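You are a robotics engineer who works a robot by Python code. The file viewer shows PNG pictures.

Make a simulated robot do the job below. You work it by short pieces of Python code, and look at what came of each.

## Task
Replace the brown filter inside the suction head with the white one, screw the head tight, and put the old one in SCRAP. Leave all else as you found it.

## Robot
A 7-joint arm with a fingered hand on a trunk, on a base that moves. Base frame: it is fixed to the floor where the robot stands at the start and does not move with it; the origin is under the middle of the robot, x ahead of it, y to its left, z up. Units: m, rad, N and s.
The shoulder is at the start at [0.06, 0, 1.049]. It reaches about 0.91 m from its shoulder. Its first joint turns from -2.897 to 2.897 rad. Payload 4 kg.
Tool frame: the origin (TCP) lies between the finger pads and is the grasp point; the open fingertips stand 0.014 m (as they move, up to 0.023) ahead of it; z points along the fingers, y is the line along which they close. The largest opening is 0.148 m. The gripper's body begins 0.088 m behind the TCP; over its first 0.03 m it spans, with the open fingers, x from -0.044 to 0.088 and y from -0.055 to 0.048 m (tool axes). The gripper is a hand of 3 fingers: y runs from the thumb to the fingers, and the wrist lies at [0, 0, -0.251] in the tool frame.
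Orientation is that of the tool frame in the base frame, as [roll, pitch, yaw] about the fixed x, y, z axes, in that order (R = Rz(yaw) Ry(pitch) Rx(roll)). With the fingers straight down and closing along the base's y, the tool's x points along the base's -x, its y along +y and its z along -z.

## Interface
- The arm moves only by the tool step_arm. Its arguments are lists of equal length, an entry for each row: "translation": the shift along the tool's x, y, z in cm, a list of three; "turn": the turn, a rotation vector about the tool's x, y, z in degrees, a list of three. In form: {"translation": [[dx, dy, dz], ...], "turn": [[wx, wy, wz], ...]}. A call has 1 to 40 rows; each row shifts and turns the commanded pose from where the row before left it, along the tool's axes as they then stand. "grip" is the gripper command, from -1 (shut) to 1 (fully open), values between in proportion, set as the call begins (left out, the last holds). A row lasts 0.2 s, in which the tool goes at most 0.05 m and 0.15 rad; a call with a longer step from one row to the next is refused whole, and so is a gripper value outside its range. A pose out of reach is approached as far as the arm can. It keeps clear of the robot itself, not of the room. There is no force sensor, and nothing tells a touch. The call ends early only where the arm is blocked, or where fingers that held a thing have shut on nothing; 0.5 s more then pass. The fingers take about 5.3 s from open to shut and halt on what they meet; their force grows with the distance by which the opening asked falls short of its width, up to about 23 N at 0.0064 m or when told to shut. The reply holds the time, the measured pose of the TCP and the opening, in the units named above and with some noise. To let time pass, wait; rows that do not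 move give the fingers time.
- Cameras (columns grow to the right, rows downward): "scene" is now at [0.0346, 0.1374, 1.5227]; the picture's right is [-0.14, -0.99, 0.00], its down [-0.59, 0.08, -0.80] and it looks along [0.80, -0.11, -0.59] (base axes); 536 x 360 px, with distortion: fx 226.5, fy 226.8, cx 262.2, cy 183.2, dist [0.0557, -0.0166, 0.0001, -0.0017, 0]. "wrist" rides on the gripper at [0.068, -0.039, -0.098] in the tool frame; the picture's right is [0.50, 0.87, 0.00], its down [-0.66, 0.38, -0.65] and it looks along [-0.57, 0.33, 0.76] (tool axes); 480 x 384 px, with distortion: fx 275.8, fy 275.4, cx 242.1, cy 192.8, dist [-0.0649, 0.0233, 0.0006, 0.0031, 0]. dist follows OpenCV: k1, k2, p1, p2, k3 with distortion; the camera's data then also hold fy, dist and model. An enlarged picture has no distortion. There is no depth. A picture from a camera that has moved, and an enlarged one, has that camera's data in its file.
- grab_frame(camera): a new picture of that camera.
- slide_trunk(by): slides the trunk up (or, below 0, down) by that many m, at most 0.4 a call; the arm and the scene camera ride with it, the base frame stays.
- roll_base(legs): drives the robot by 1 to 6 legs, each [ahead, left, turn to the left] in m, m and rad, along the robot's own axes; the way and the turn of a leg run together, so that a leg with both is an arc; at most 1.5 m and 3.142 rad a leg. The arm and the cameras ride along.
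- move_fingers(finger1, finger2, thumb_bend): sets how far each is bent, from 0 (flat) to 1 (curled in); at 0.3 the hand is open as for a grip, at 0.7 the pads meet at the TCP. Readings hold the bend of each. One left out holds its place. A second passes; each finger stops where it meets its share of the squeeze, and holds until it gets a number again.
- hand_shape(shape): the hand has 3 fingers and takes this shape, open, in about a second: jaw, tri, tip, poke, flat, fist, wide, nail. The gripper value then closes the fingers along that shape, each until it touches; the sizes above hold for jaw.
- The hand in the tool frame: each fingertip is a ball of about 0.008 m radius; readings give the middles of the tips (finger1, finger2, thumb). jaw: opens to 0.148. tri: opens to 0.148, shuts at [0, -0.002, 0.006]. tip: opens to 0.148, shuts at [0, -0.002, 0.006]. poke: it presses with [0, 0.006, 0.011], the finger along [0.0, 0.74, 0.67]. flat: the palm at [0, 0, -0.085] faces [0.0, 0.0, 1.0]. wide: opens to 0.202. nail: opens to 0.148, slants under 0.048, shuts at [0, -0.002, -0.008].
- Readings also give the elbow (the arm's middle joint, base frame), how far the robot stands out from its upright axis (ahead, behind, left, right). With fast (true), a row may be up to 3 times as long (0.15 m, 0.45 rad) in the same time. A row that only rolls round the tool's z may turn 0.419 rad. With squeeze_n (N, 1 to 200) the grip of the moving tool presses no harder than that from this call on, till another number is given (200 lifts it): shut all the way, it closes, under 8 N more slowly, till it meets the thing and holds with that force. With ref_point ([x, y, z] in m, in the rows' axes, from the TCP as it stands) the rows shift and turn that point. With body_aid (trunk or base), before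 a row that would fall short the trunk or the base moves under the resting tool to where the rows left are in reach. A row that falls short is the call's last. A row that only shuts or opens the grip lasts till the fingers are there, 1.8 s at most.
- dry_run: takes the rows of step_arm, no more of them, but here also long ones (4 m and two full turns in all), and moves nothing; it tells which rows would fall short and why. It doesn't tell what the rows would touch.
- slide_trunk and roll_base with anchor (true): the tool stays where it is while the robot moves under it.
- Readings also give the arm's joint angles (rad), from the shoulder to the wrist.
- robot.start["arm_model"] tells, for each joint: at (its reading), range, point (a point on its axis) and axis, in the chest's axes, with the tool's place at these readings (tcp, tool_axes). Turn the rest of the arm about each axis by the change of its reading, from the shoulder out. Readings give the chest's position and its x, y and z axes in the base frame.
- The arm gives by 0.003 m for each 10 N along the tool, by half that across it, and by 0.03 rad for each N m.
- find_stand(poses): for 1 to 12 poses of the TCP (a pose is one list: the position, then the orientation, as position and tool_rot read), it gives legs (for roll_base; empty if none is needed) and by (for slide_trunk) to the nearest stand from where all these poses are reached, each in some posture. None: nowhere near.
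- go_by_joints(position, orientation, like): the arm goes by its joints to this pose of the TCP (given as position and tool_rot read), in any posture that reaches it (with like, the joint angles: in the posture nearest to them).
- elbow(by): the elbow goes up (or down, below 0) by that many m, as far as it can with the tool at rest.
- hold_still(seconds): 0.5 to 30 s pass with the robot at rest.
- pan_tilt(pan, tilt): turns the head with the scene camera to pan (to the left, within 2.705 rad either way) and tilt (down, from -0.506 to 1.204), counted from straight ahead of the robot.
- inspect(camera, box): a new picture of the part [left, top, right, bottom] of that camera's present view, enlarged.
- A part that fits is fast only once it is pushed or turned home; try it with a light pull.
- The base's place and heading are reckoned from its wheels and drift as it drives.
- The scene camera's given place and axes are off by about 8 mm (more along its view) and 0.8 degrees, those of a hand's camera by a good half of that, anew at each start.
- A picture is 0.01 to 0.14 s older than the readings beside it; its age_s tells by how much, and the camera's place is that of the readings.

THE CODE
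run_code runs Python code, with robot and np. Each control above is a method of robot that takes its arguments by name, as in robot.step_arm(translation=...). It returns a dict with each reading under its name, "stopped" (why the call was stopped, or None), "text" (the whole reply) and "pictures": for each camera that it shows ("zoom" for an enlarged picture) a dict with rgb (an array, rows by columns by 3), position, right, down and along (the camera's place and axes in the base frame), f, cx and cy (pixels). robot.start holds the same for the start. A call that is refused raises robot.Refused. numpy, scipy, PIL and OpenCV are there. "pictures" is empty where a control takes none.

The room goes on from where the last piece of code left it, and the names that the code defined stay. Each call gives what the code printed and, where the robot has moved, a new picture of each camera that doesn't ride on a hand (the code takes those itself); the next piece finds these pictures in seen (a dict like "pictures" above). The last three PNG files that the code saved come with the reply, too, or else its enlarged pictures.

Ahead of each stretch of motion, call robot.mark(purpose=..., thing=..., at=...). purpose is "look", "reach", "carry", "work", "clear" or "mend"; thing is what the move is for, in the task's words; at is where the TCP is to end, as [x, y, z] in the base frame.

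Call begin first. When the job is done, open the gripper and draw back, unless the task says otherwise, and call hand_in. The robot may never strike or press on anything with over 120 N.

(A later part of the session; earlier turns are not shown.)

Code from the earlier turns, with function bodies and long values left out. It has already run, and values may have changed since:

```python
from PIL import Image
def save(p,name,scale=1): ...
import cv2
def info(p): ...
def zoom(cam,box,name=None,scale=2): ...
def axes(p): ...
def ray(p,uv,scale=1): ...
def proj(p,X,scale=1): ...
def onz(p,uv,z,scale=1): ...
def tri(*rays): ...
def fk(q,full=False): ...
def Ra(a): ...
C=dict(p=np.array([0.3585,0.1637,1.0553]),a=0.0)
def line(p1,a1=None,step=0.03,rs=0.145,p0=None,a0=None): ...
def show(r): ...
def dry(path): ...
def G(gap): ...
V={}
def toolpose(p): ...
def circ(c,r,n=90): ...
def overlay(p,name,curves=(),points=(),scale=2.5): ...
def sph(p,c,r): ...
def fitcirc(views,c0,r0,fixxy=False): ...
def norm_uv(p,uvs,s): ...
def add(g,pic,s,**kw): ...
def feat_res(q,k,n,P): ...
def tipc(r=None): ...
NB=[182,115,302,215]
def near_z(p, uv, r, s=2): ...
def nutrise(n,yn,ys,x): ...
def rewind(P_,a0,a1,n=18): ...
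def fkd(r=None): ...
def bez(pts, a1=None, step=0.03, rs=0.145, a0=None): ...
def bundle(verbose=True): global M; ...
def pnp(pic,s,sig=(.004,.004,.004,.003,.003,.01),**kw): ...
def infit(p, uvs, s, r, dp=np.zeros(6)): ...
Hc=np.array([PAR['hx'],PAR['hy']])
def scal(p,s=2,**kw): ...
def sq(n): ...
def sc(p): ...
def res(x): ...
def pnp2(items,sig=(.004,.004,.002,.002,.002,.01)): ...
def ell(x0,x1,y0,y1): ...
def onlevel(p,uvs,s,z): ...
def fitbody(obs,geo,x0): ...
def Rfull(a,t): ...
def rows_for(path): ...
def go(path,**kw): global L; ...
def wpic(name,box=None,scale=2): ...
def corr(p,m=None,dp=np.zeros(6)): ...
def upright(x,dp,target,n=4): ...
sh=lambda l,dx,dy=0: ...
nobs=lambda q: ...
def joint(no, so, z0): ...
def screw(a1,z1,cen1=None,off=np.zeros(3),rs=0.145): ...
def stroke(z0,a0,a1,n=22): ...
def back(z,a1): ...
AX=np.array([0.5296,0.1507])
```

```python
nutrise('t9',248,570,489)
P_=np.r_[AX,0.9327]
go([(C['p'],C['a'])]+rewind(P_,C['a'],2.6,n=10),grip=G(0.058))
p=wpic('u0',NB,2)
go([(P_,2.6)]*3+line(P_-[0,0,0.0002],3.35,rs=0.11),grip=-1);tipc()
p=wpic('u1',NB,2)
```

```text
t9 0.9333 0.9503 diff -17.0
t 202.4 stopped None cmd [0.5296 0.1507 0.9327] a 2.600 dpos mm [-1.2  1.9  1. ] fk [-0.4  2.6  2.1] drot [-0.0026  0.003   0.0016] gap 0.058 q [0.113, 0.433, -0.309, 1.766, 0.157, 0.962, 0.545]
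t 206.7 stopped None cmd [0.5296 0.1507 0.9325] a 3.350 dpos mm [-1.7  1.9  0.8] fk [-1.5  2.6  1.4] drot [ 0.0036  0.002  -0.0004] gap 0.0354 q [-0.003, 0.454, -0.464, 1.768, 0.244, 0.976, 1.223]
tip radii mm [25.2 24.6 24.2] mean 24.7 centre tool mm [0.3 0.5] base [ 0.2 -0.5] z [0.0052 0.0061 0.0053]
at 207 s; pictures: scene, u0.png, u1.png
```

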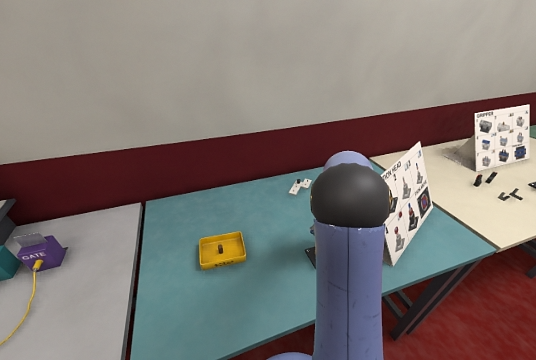

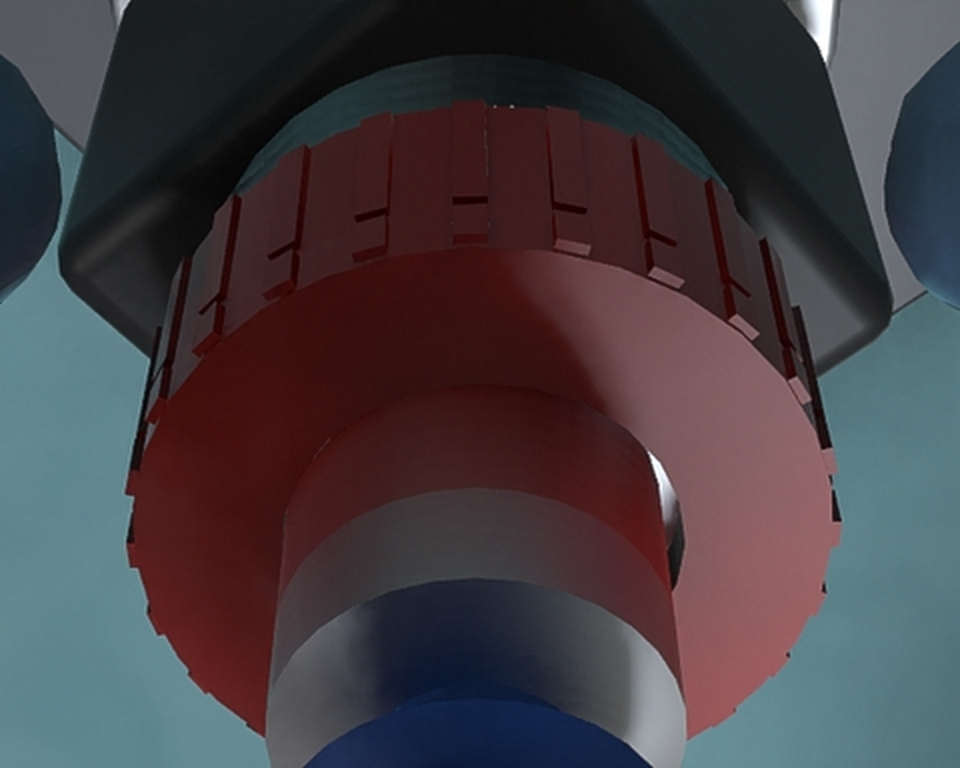

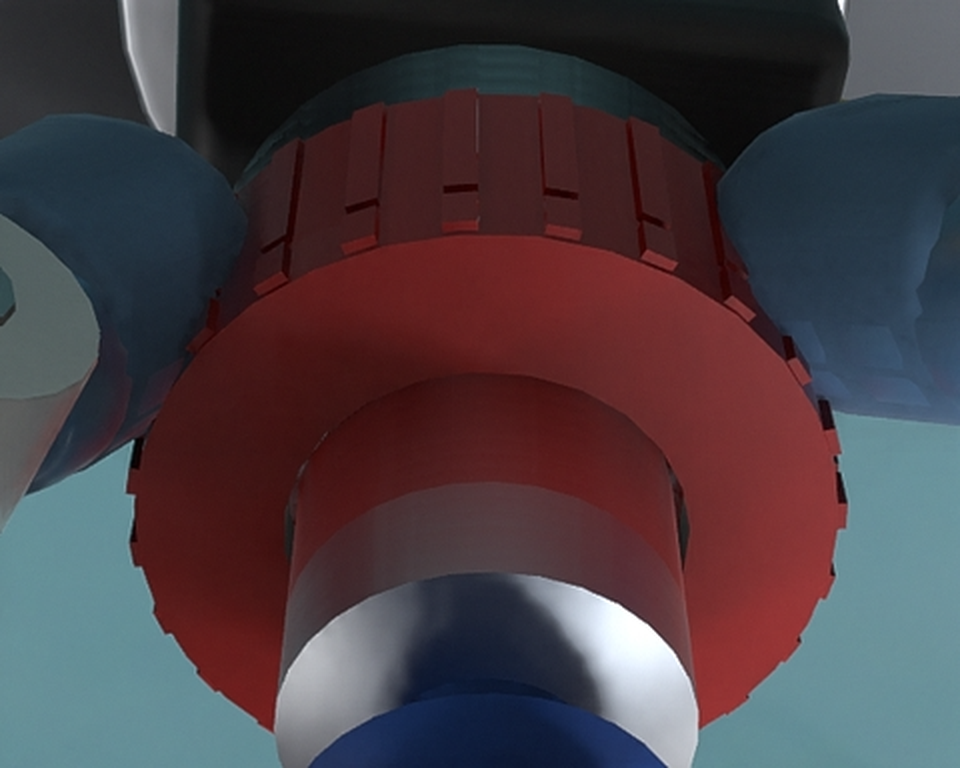

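```python
go(line(C['p'],3.48,rs=0.07));tipc()
p=wpic('u2',NB,2)
```

```text
t 207.4 stopped None cmd [0.5296 0.1507 0.9325] a 3.480 dpos mm [-1.7  2.   0.8] fk [-1.6  3.   1.2] drot [ 0.0046 -0.002  -0.0014] gap 0.0353 q [-0.023, 0.461, -0.49, 1.765, 0.258, 0.983, 1.339]
tip radii mm [25.2 24.  24.2] mean 24.5 centre tool mm [0.6 0.3] base [ 0.5 -0.5] z [0.0052 0.006  0.0053]
at 207 s; pictures: scene, u2.png
```

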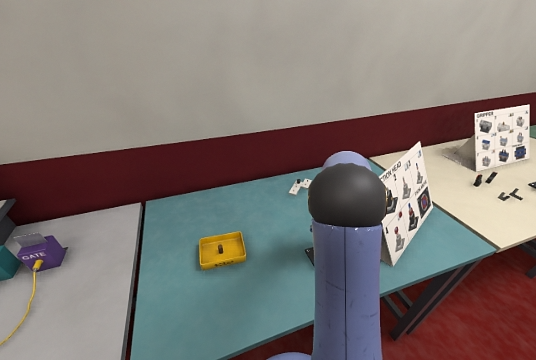

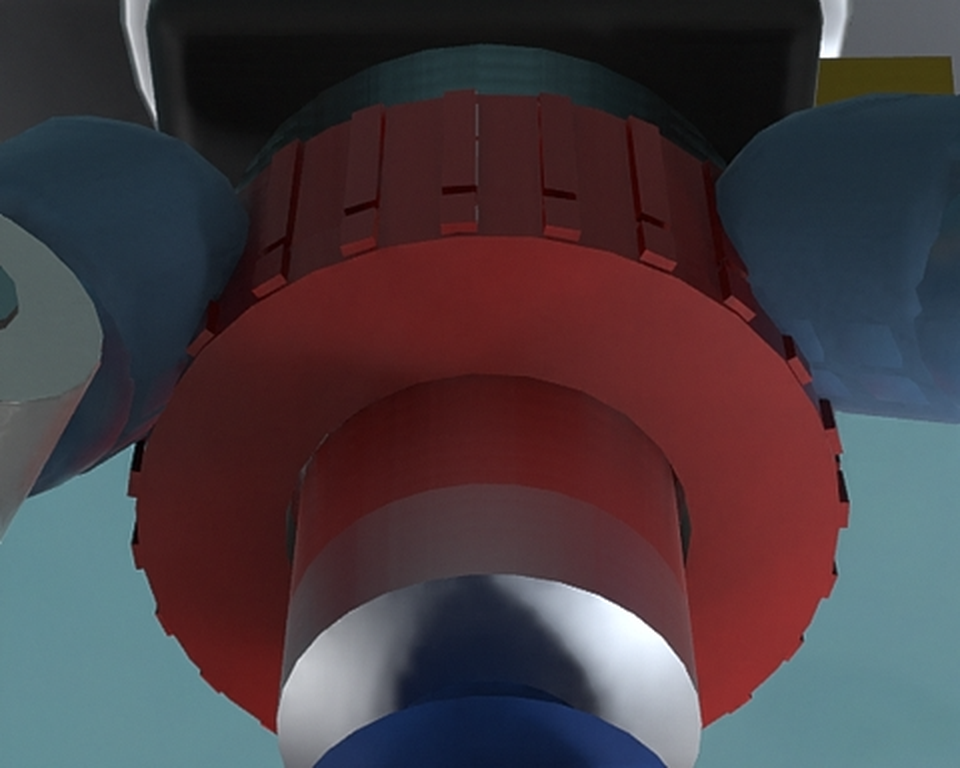

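```python
def ribshift(a_,b_):
    A=V[a_]['rgb'][50:125,:,0].astype(np.float32);B=V[b_]['rgb'][40:135,:,0].astype(np.float32)
    hp=lambda X:X-cv2.GaussianBlur(X,(0,0),4)
    m=cv2.matchTemplate(hp(B)[:,145:335],hp(A)[:,170:310],cv2.TM_CCOEFF_NORMED);_,v,_,l=cv2.minMaxLoc(m);return (l[0]-25)*2,round(v,2)
print(ribshift('u1','u2'))
prev='u2'
for i,a_ in enumerate((3.87,4.26,4.65)):
    go(line(C['p']-[0,0,0.0001],a_,rs=0.1))
    n='u%d'%(3+i);wpic(n,NB,2);s=ribshift(prev,n);print(n,s);prev=n
    if abs(s[0])>6: break
```

```text
(0, 0.82)
t 208.6 stopped None cmd [0.5296 0.1507 0.9324] a 3.870 dpos mm [-1.1  1.9  1.2] fk [-1.4  3.7  1.1] drot [ 0.0066  0.003  -0.0024] gap 0.0351 q [-0.089, 0.473, -0.574, 1.773, 0.307, 0.981, 1.691]
u3 (-12, 0.34)
at 209 s; pictures: scene, u3.png
```

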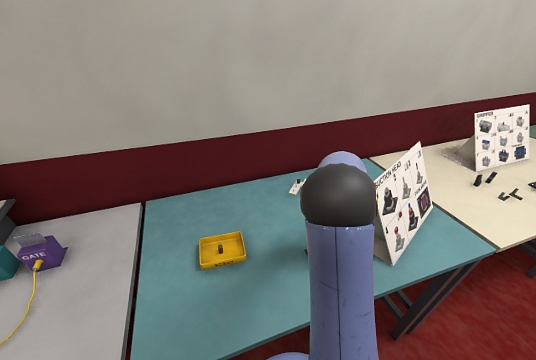

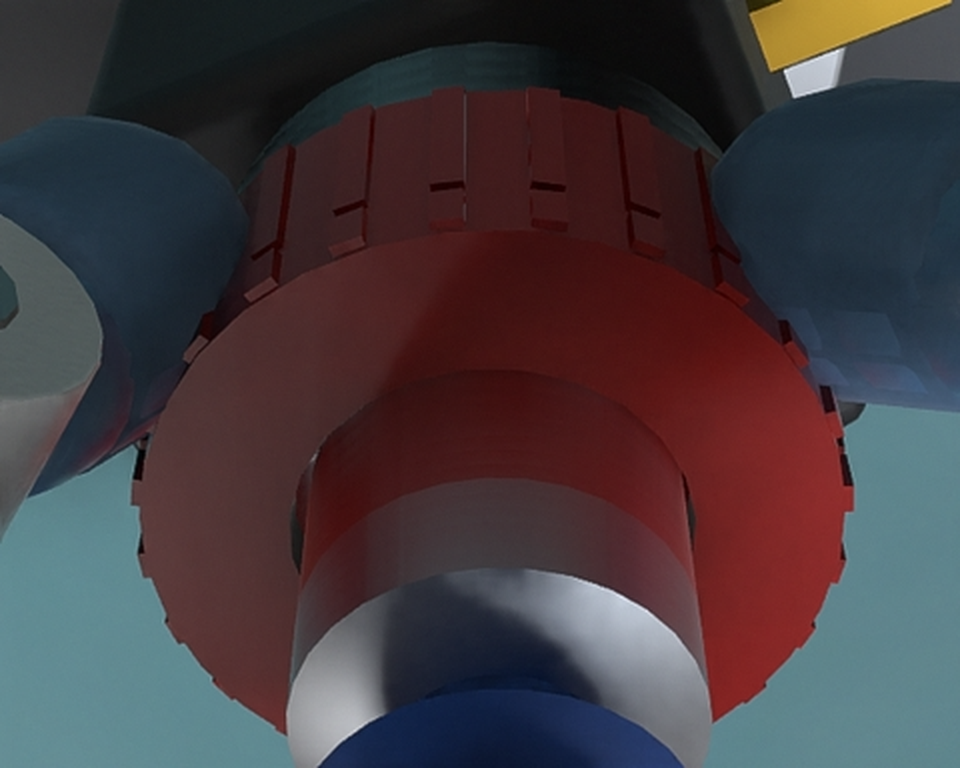

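```python
go(line(C['p'],4.04,rs=0.06));tipc()
p=wpic('u4',NB,2);print(ribshift('u3','u4'))
```

```text
t 209.5 stopped None cmd [0.5296 0.1507 0.9324] a 4.040 dpos mm [-0.6  2.2  1.4] fk [-0.8  3.5  1.5] drot [ 0.0036 -0.002  -0.0084] gap 0.0351 q [-0.113, 0.485, -0.609, 1.765, 0.328, 0.995, 1.84]
tip radii mm [26.  24.8 24.2] mean 25.0 centre tool mm [0.7 0.8] base [-0.2 -1.1] z [0.0049 0.0061 0.0053]
(-2, 0.64)
at 210 s; pictures: scene, u4.png
```

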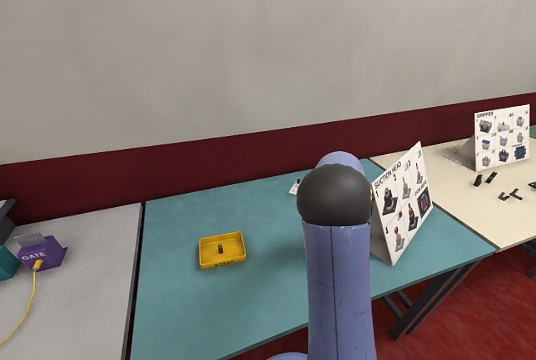

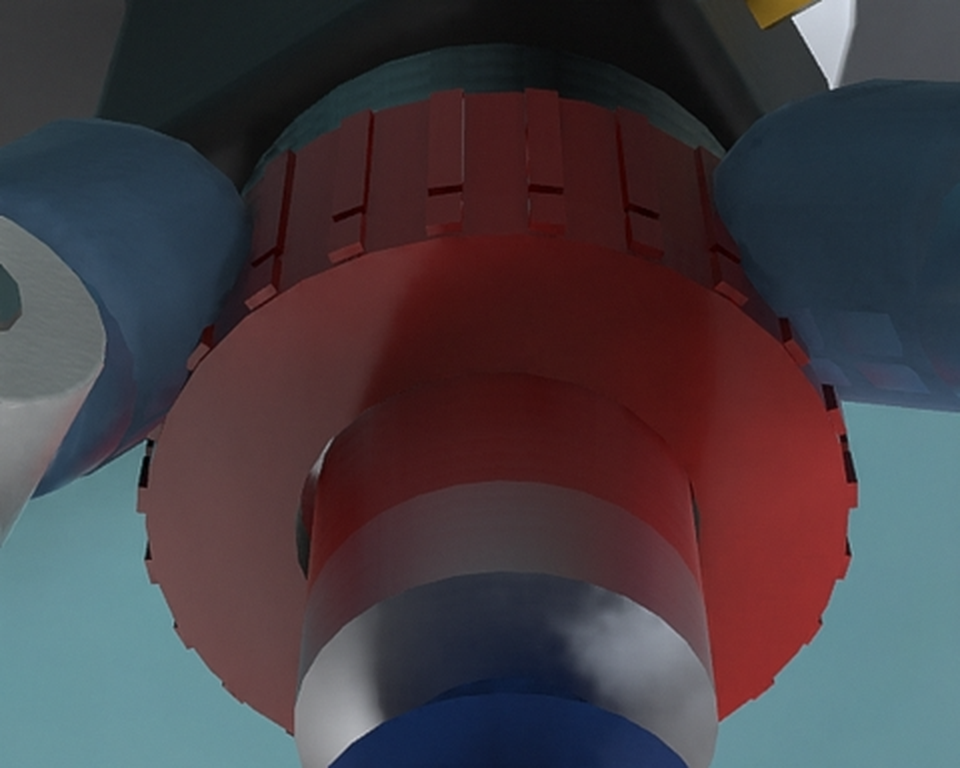

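```python
prev='u4'
for i,a_ in enumerate((4.19,4.34,4.49)):
    go(line(C['p'],a_,rs=0.06))
    n='u%d'%(5+i);wpic(n,NB,2);s=ribshift(prev,n);print(n,s);prev=n
    if abs(s[0])>25: break
tipc();
```

```text
t 210.6 stopped None cmd [0.5296 0.1507 0.9324] a 4.190 dpos mm [-0.6  2.3  1.2] fk [-0.9  4.1  1.2] drot [ 0.0016  0.004  -0.0144] gap 0.0351 q [-0.141, 0.492, -0.642, 1.768, 0.342, 0.995, 1.972]
u5 (-10, 0.58)
t 211.6 stopped None cmd [0.5296 0.1507 0.9324] a 4.340 dpos mm [0.8 4.  1.6] fk [-0.1  4.1  1.2] drot [ 0.0046 -0.003  -0.0174] gap 0.0355 q [-0.157, 0.503, -0.67, 1.763, 0.368, 1.005, 2.096]
u6 (-4, 0.53)
t 212.6 stopped None cmd [0.5296 0.1507 0.9324] a 4.490 dpos mm [0.1 4.  2. ] fk [1.  4.4 1.4] drot [ 0.0046 -0.001  -0.0184] gap 0.0353 q [-0.185, 0.51, -0.705, 1.766, 0.389, 1.004, 2.232]
u7 (-20, 0.38)
tip radii mm [24.6 23.8 24.2] mean 24.2 centre tool mm [0.5 0. ] base [ 0.1 -0.5] z [0.0063 0.0053 0.0053]
at 213 s; pictures: scene, u5.png, u6.png, u7.png
```

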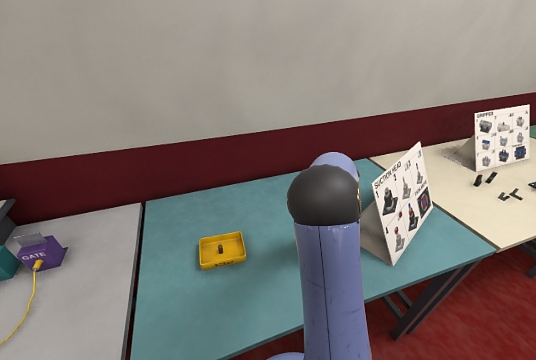

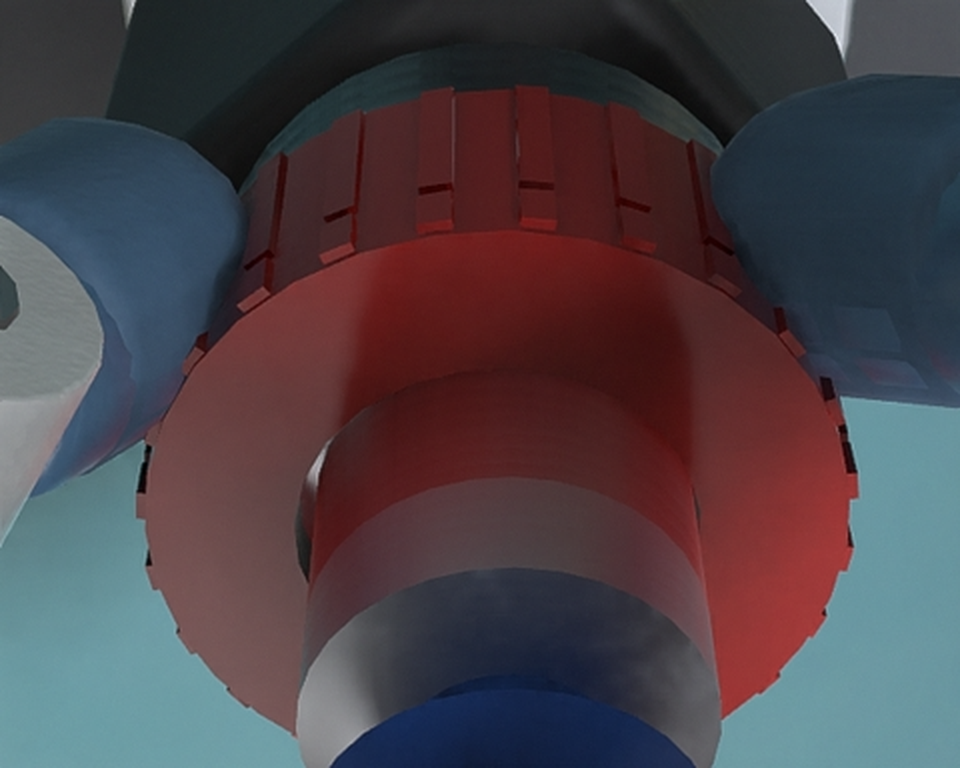

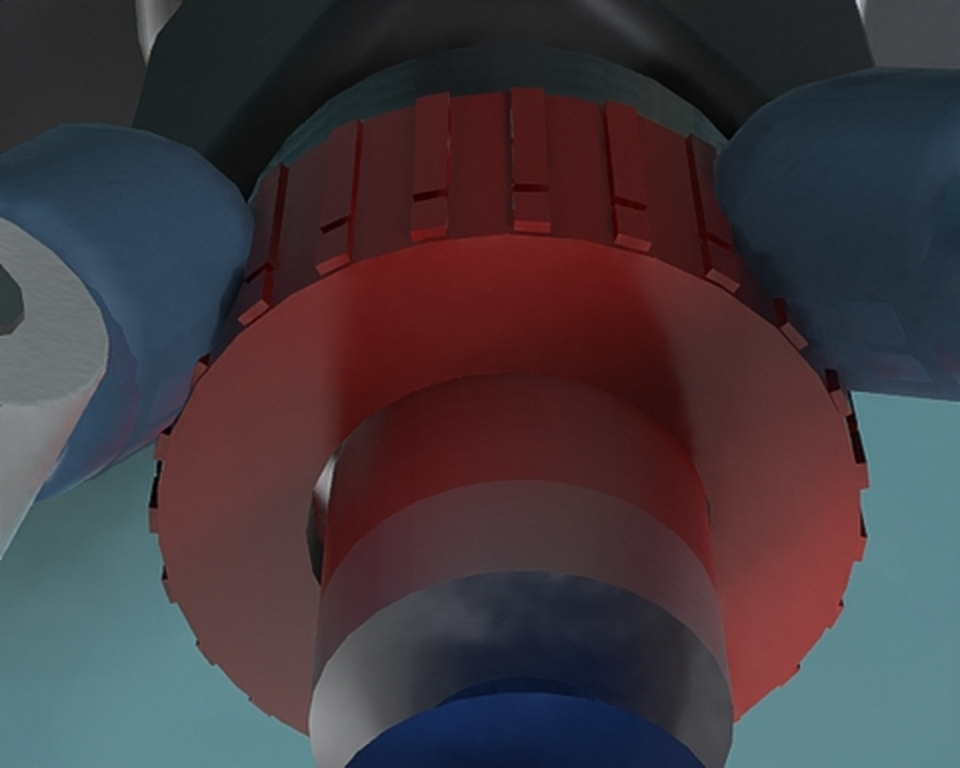

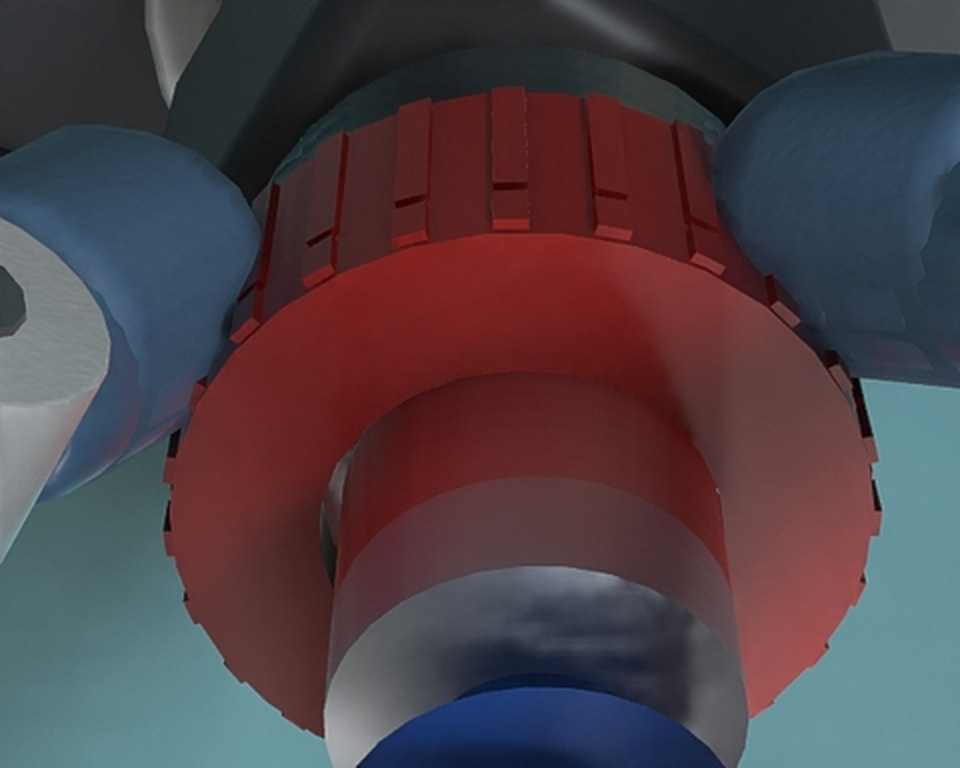

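```python
go(line(C['p'],4.66,rs=0.06));tipc()
wpic('u8',NB,2);print(ribshift('u7','u8'))
```

```text
t 213.7 stopped None cmd [0.5296 0.1507 0.9324] a 4.660 dpos mm [ 0.1 -0.4  3.1] fk [-0.7 -0.3  2.4] drot [ 0.0076 -0.0011 -0.0174] gap 0.0345 q [-0.204, 0.52, -0.744, 1.765, 0.415, 1.012, 2.375]
tip radii mm [23.7 25.3 23.4] mean 24.1 centre tool mm [-0.9  0.7] base [-0.8  0.9] z [0.0048 0.0056 0.0046]
(-12, 0.21)
at 214 s; pictures: scene, u8.png
```

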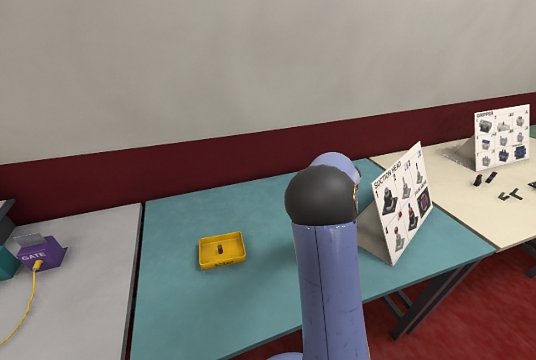

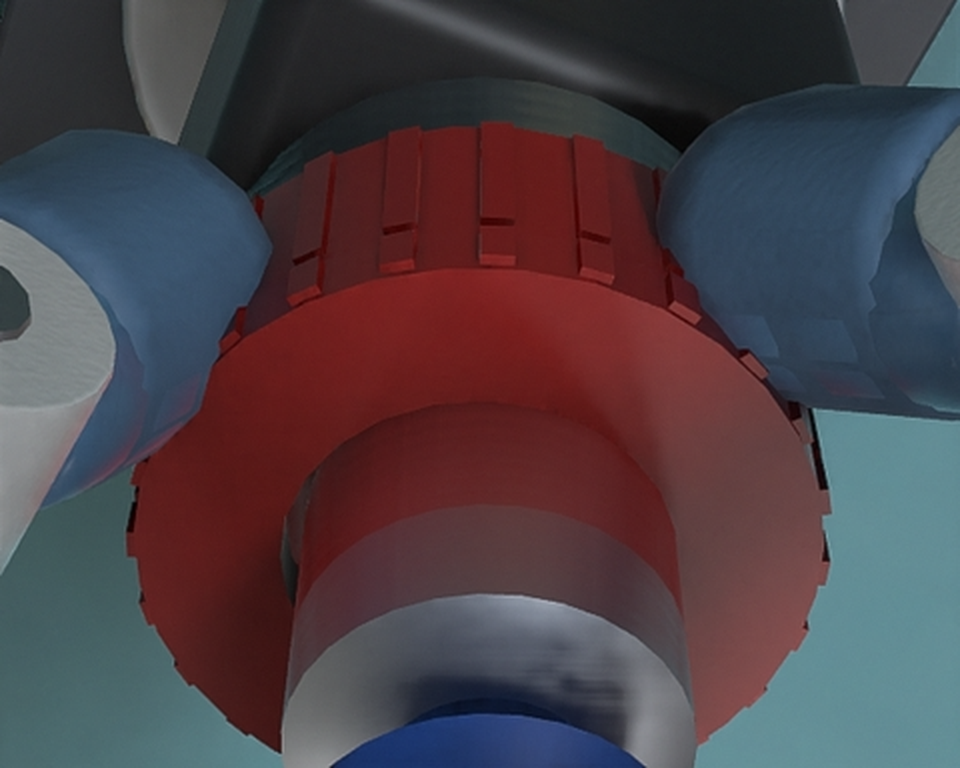

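```python
from scipy.ndimage import gaussian_filter1d
def edge(img,x,y0,hw,fn):
    s=fn(img[:,x-1:x+2].astype(float).mean(1));g=np.abs(np.diff(gaussian_filter1d(s,0.7)));y=np.arange(len(g))+.5
    i0=int(y0-hw);k=i0+np.argmax(g[i0:int(y0+hw)+1]);w=g[k-2:k+3]**2;return (w*y[k-2:k+3]).sum()/w.sum()
def meas(n,xc,yc,yb,yt):
    img=V[n]['rgb'];out=[]
    for y0,cur,fn in ((yc,0.0033,lambda c:c[:,1]-c[:,0]),(yb,0.0029,lambda c:c[:,0]-c[:,1]),(yt,0.0023,lambda c:c[:,0])):
        xs=np.arange(int(xc/2)-45,int(xc/2)+46);ys=np.array([edge(img,x,y0/2+cur*(x-xc/2)**2,3,fn) for x in xs]);r_=ys-cur*(xs-xc/2)**2
        out.append(np.percentile(r_,65 if y0==yb else 50)*2)
    q=corr(V[n]);tn=[]
    for y in out:
        o,w=ray(q,(xc,y+.5),2);tn.append(-w[2]/np.hypot(*w[:2]))
    D=0.0167/(tn[1]-tn[2]);D0=0.0815-0.0211
    print(n,np.round(out,1),'ratio %.4f'%((out[1]-out[0])/(out[2]-out[1])),'D %.4f'%D,'nut bottom over body top mm %.2f / %.2f'%(((D+0.0019)*tn[0]-D*tn[1])*1e3,((D0+0.0019)*tn[0]-D0*tn[1])*1e3))
for a_ in (('n0',479,62,112,257),('n1',478,77,130,278),('n2',487,75,133,281),('n4',474,48,107,250),('n7',480,39,108,251),('n10',476,29,109,253),('n14',464,33,124,268),('t2',472,9,83,218),('t4',498,15,84,224),('t6',492,36,96,238),('t9',481,56,105,248),('u1',487,44,94,235),('u4',498,44,92,235),('u7',523,45,92,233),('u8',480,78,126,268)):
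    try: meas(*a_)
    except Exception as ex: print(a_[0],ex)
A_=np.vstack([V[n]['rgb'][15:165,110:370] for n in('n0','u8')]);Image.fromarray(np.clip(A_*1.6,0,255).astype(np.uint8)).resize((1040,1200),Image.LANCZOS).save('cmp.png')
```

```text
n0 [ 60.4 110.8 256.3] ratio 0.3457 D 0.0605 nut bottom over body top mm 10.51 / 10.50
n1 [ 75.1 128.8 277. ] ratio 0.3623 D 0.0611 nut bottom over body top mm 10.78 / 10.71
n2 [ 74.  130.5 278.7] ratio 0.3811 D 0.0612 nut bottom over body top mm 11.17 / 11.07
n4 [ 47.1 106.3 248.7] ratio 0.4160 D 0.0613 nut bottom over body top mm 11.97 / 11.85
n7 [ 37.6 106.1 249.5] ratio 0.4774 D 0.0609 nut bottom over body top mm 13.27 / 13.20
n10 [ 27.9 107.7 252. ] ratio 0.5520 D 0.0607 nut bottom over body top mm 14.88 / 14.84
n14 [ 32.  122.3 267.6] ratio 0.6214 D 0.0616 nut bottom over body top mm 16.32 / 16.08
code81:4: RuntimeWarning: invalid value encountered in scalar divide
  i0=int(y0-hw);k=i0+np.argmax(g[i0:int(y0+hw)+1]);w=g[k-2:k+3]**2;return (w*y[k-2:k+3]).sum()/w.sum()
t2 [  nan  81.9 215.9] ratio nan D 0.0625 nut bottom over body top mm nan / nan
t4 [ 13.4  82.7 223.2] ratio 0.4930 D 0.0600 nut bottom over body top mm 13.70 / 13.77
t6 [ 34.3  94.7 236.3] ratio 0.4267 D 0.0606 nut bottom over body top mm 12.24 / 12.21
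t9 [ 53.8 104.3 246.5] ratio 0.3551 D 0.0612 nut bottom over body top mm 10.71 / 10.62
u1 [ 43.3  92.4 233.7] ratio 0.3468 D 0.0605 nut bottom over body top mm 10.59 / 10.58
u4 [ 42.6  90.9 233.1] ratio 0.3395 D 0.0601 nut bottom over body top mm 10.45 / 10.49
u7 [ 43.8  90.5 231.9] ratio 0.3302 D 0.0604 nut bottom over body top mm 10.25 / 10.25
u8 [ 76.7 125.3 267.2] ratio 0.3429 D 0.0632 nut bottom over body top mm 10.35 / 10.06
at 214 s; pictures: cmp.png
```

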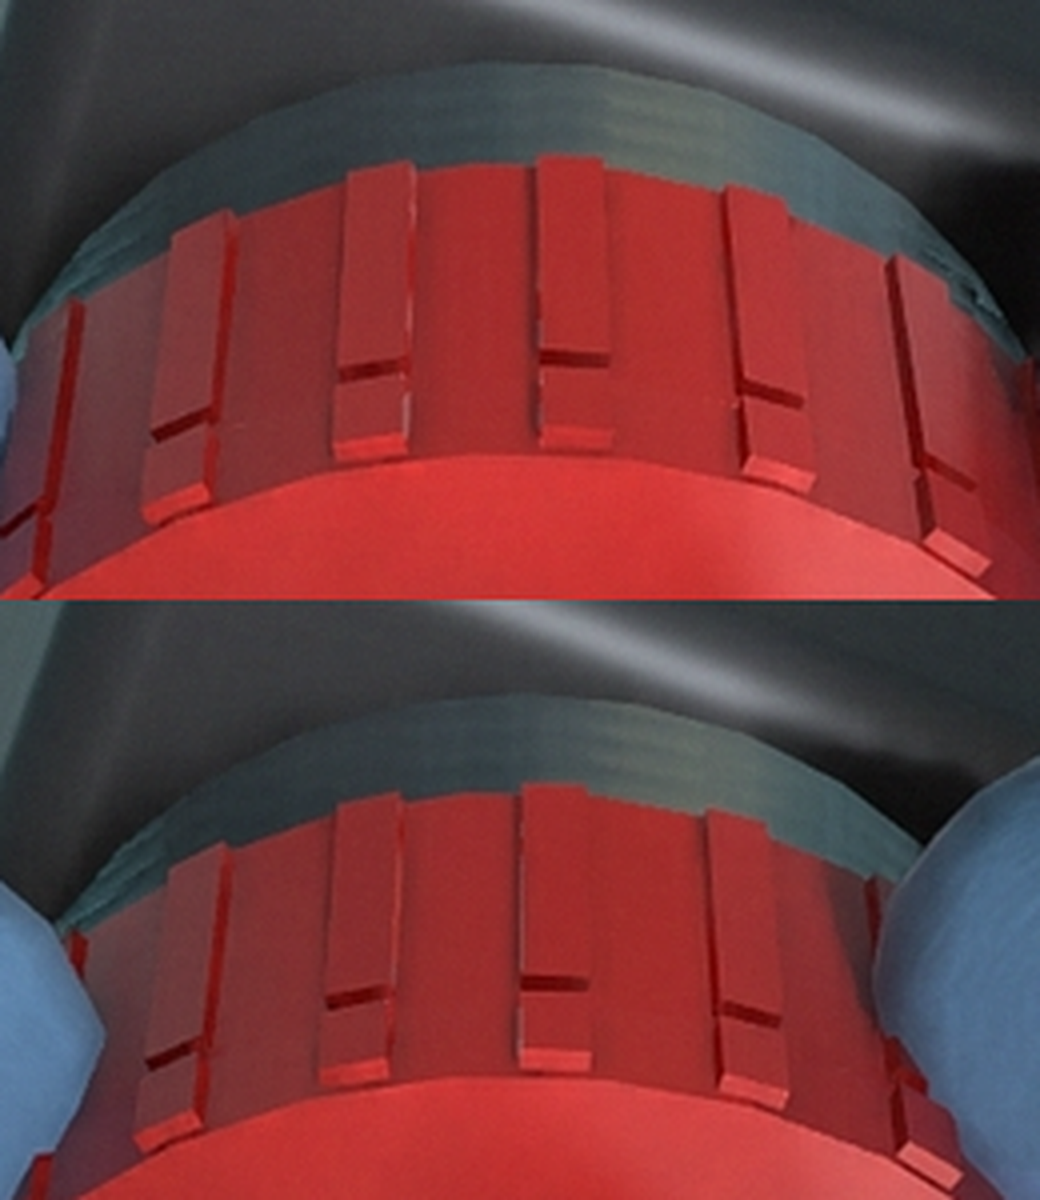

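```python
robot.mark(purpose='clear',thing='suction head',at=[0.40,0.17,1.07])
p0=C['p'].copy();p1=np.r_[p0[:2],1.0]
path=[(p0,C['a'])]+line(p1,step=0.023)+bez([p1,[*p0[:2],1.07],[0.40,0.17,1.07]],a1=1.2,step=0.03)
print(len(path))
go(path,grip=1)
p=wpic('e1');u,v=proj(corr(p),[*Hc,0.92]);print(u,v)
wpic('e2',[max(0,u-65),max(0,v-70),min(480,u+65),min(384,v+70)],2)
S2=robot.grab_frame(camera='scene')['pictures']['scene'];save(S2,'s.png',2.5)
zoom('scene',[160,225,255,285],'e3',2);
```

```text
30
t 222.5 stopped None cmd [0.4  0.17 1.07] a 1.200 dpos mm [-0.6  1.7  2.7] fk [-1.5  2.   2. ] drot [-0.0046 -0.003   0.0026] gap 0.148 q [-0.054, -0.093, -0.461, 1.963, -0.042, 1.257, -0.761]
299.26395957257563 176.62469335296018
at 223 s; pictures: scene, e2.png, s.png, e3.png
```

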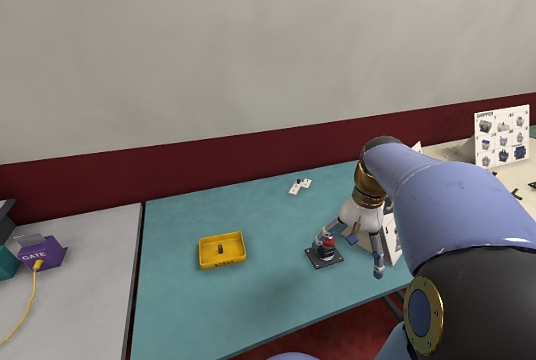

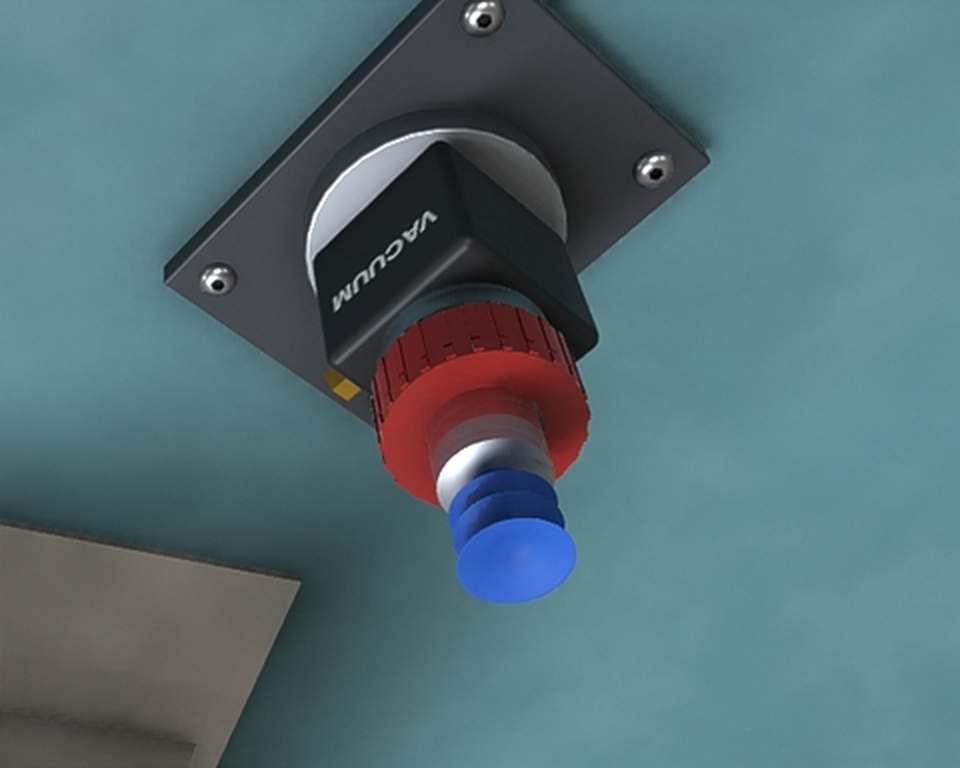

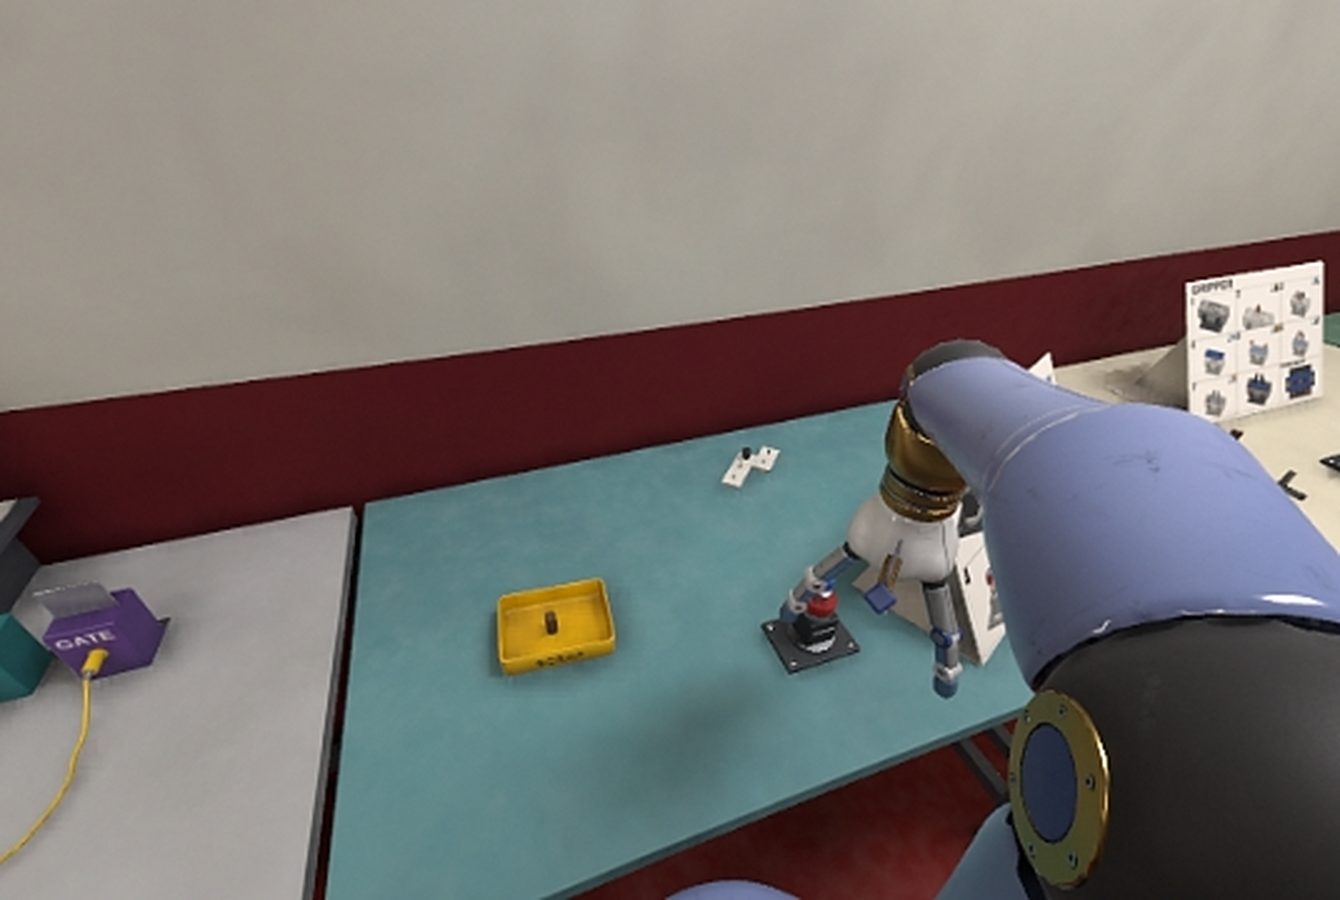

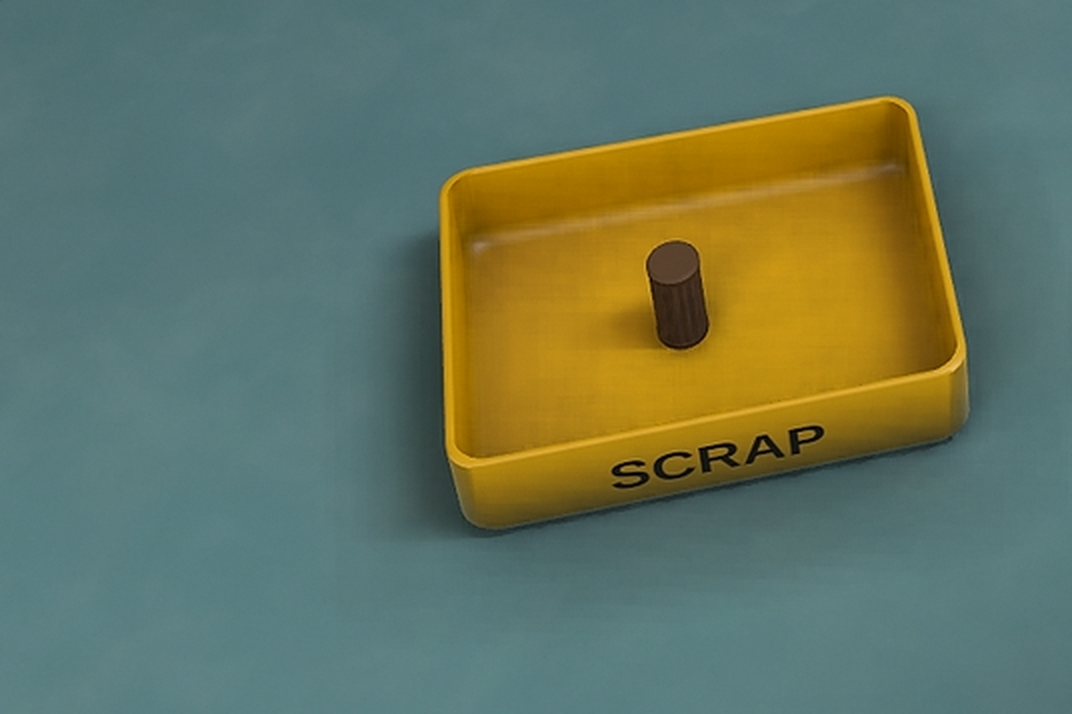

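Request:
hand_in()

```text
Handed in.
```

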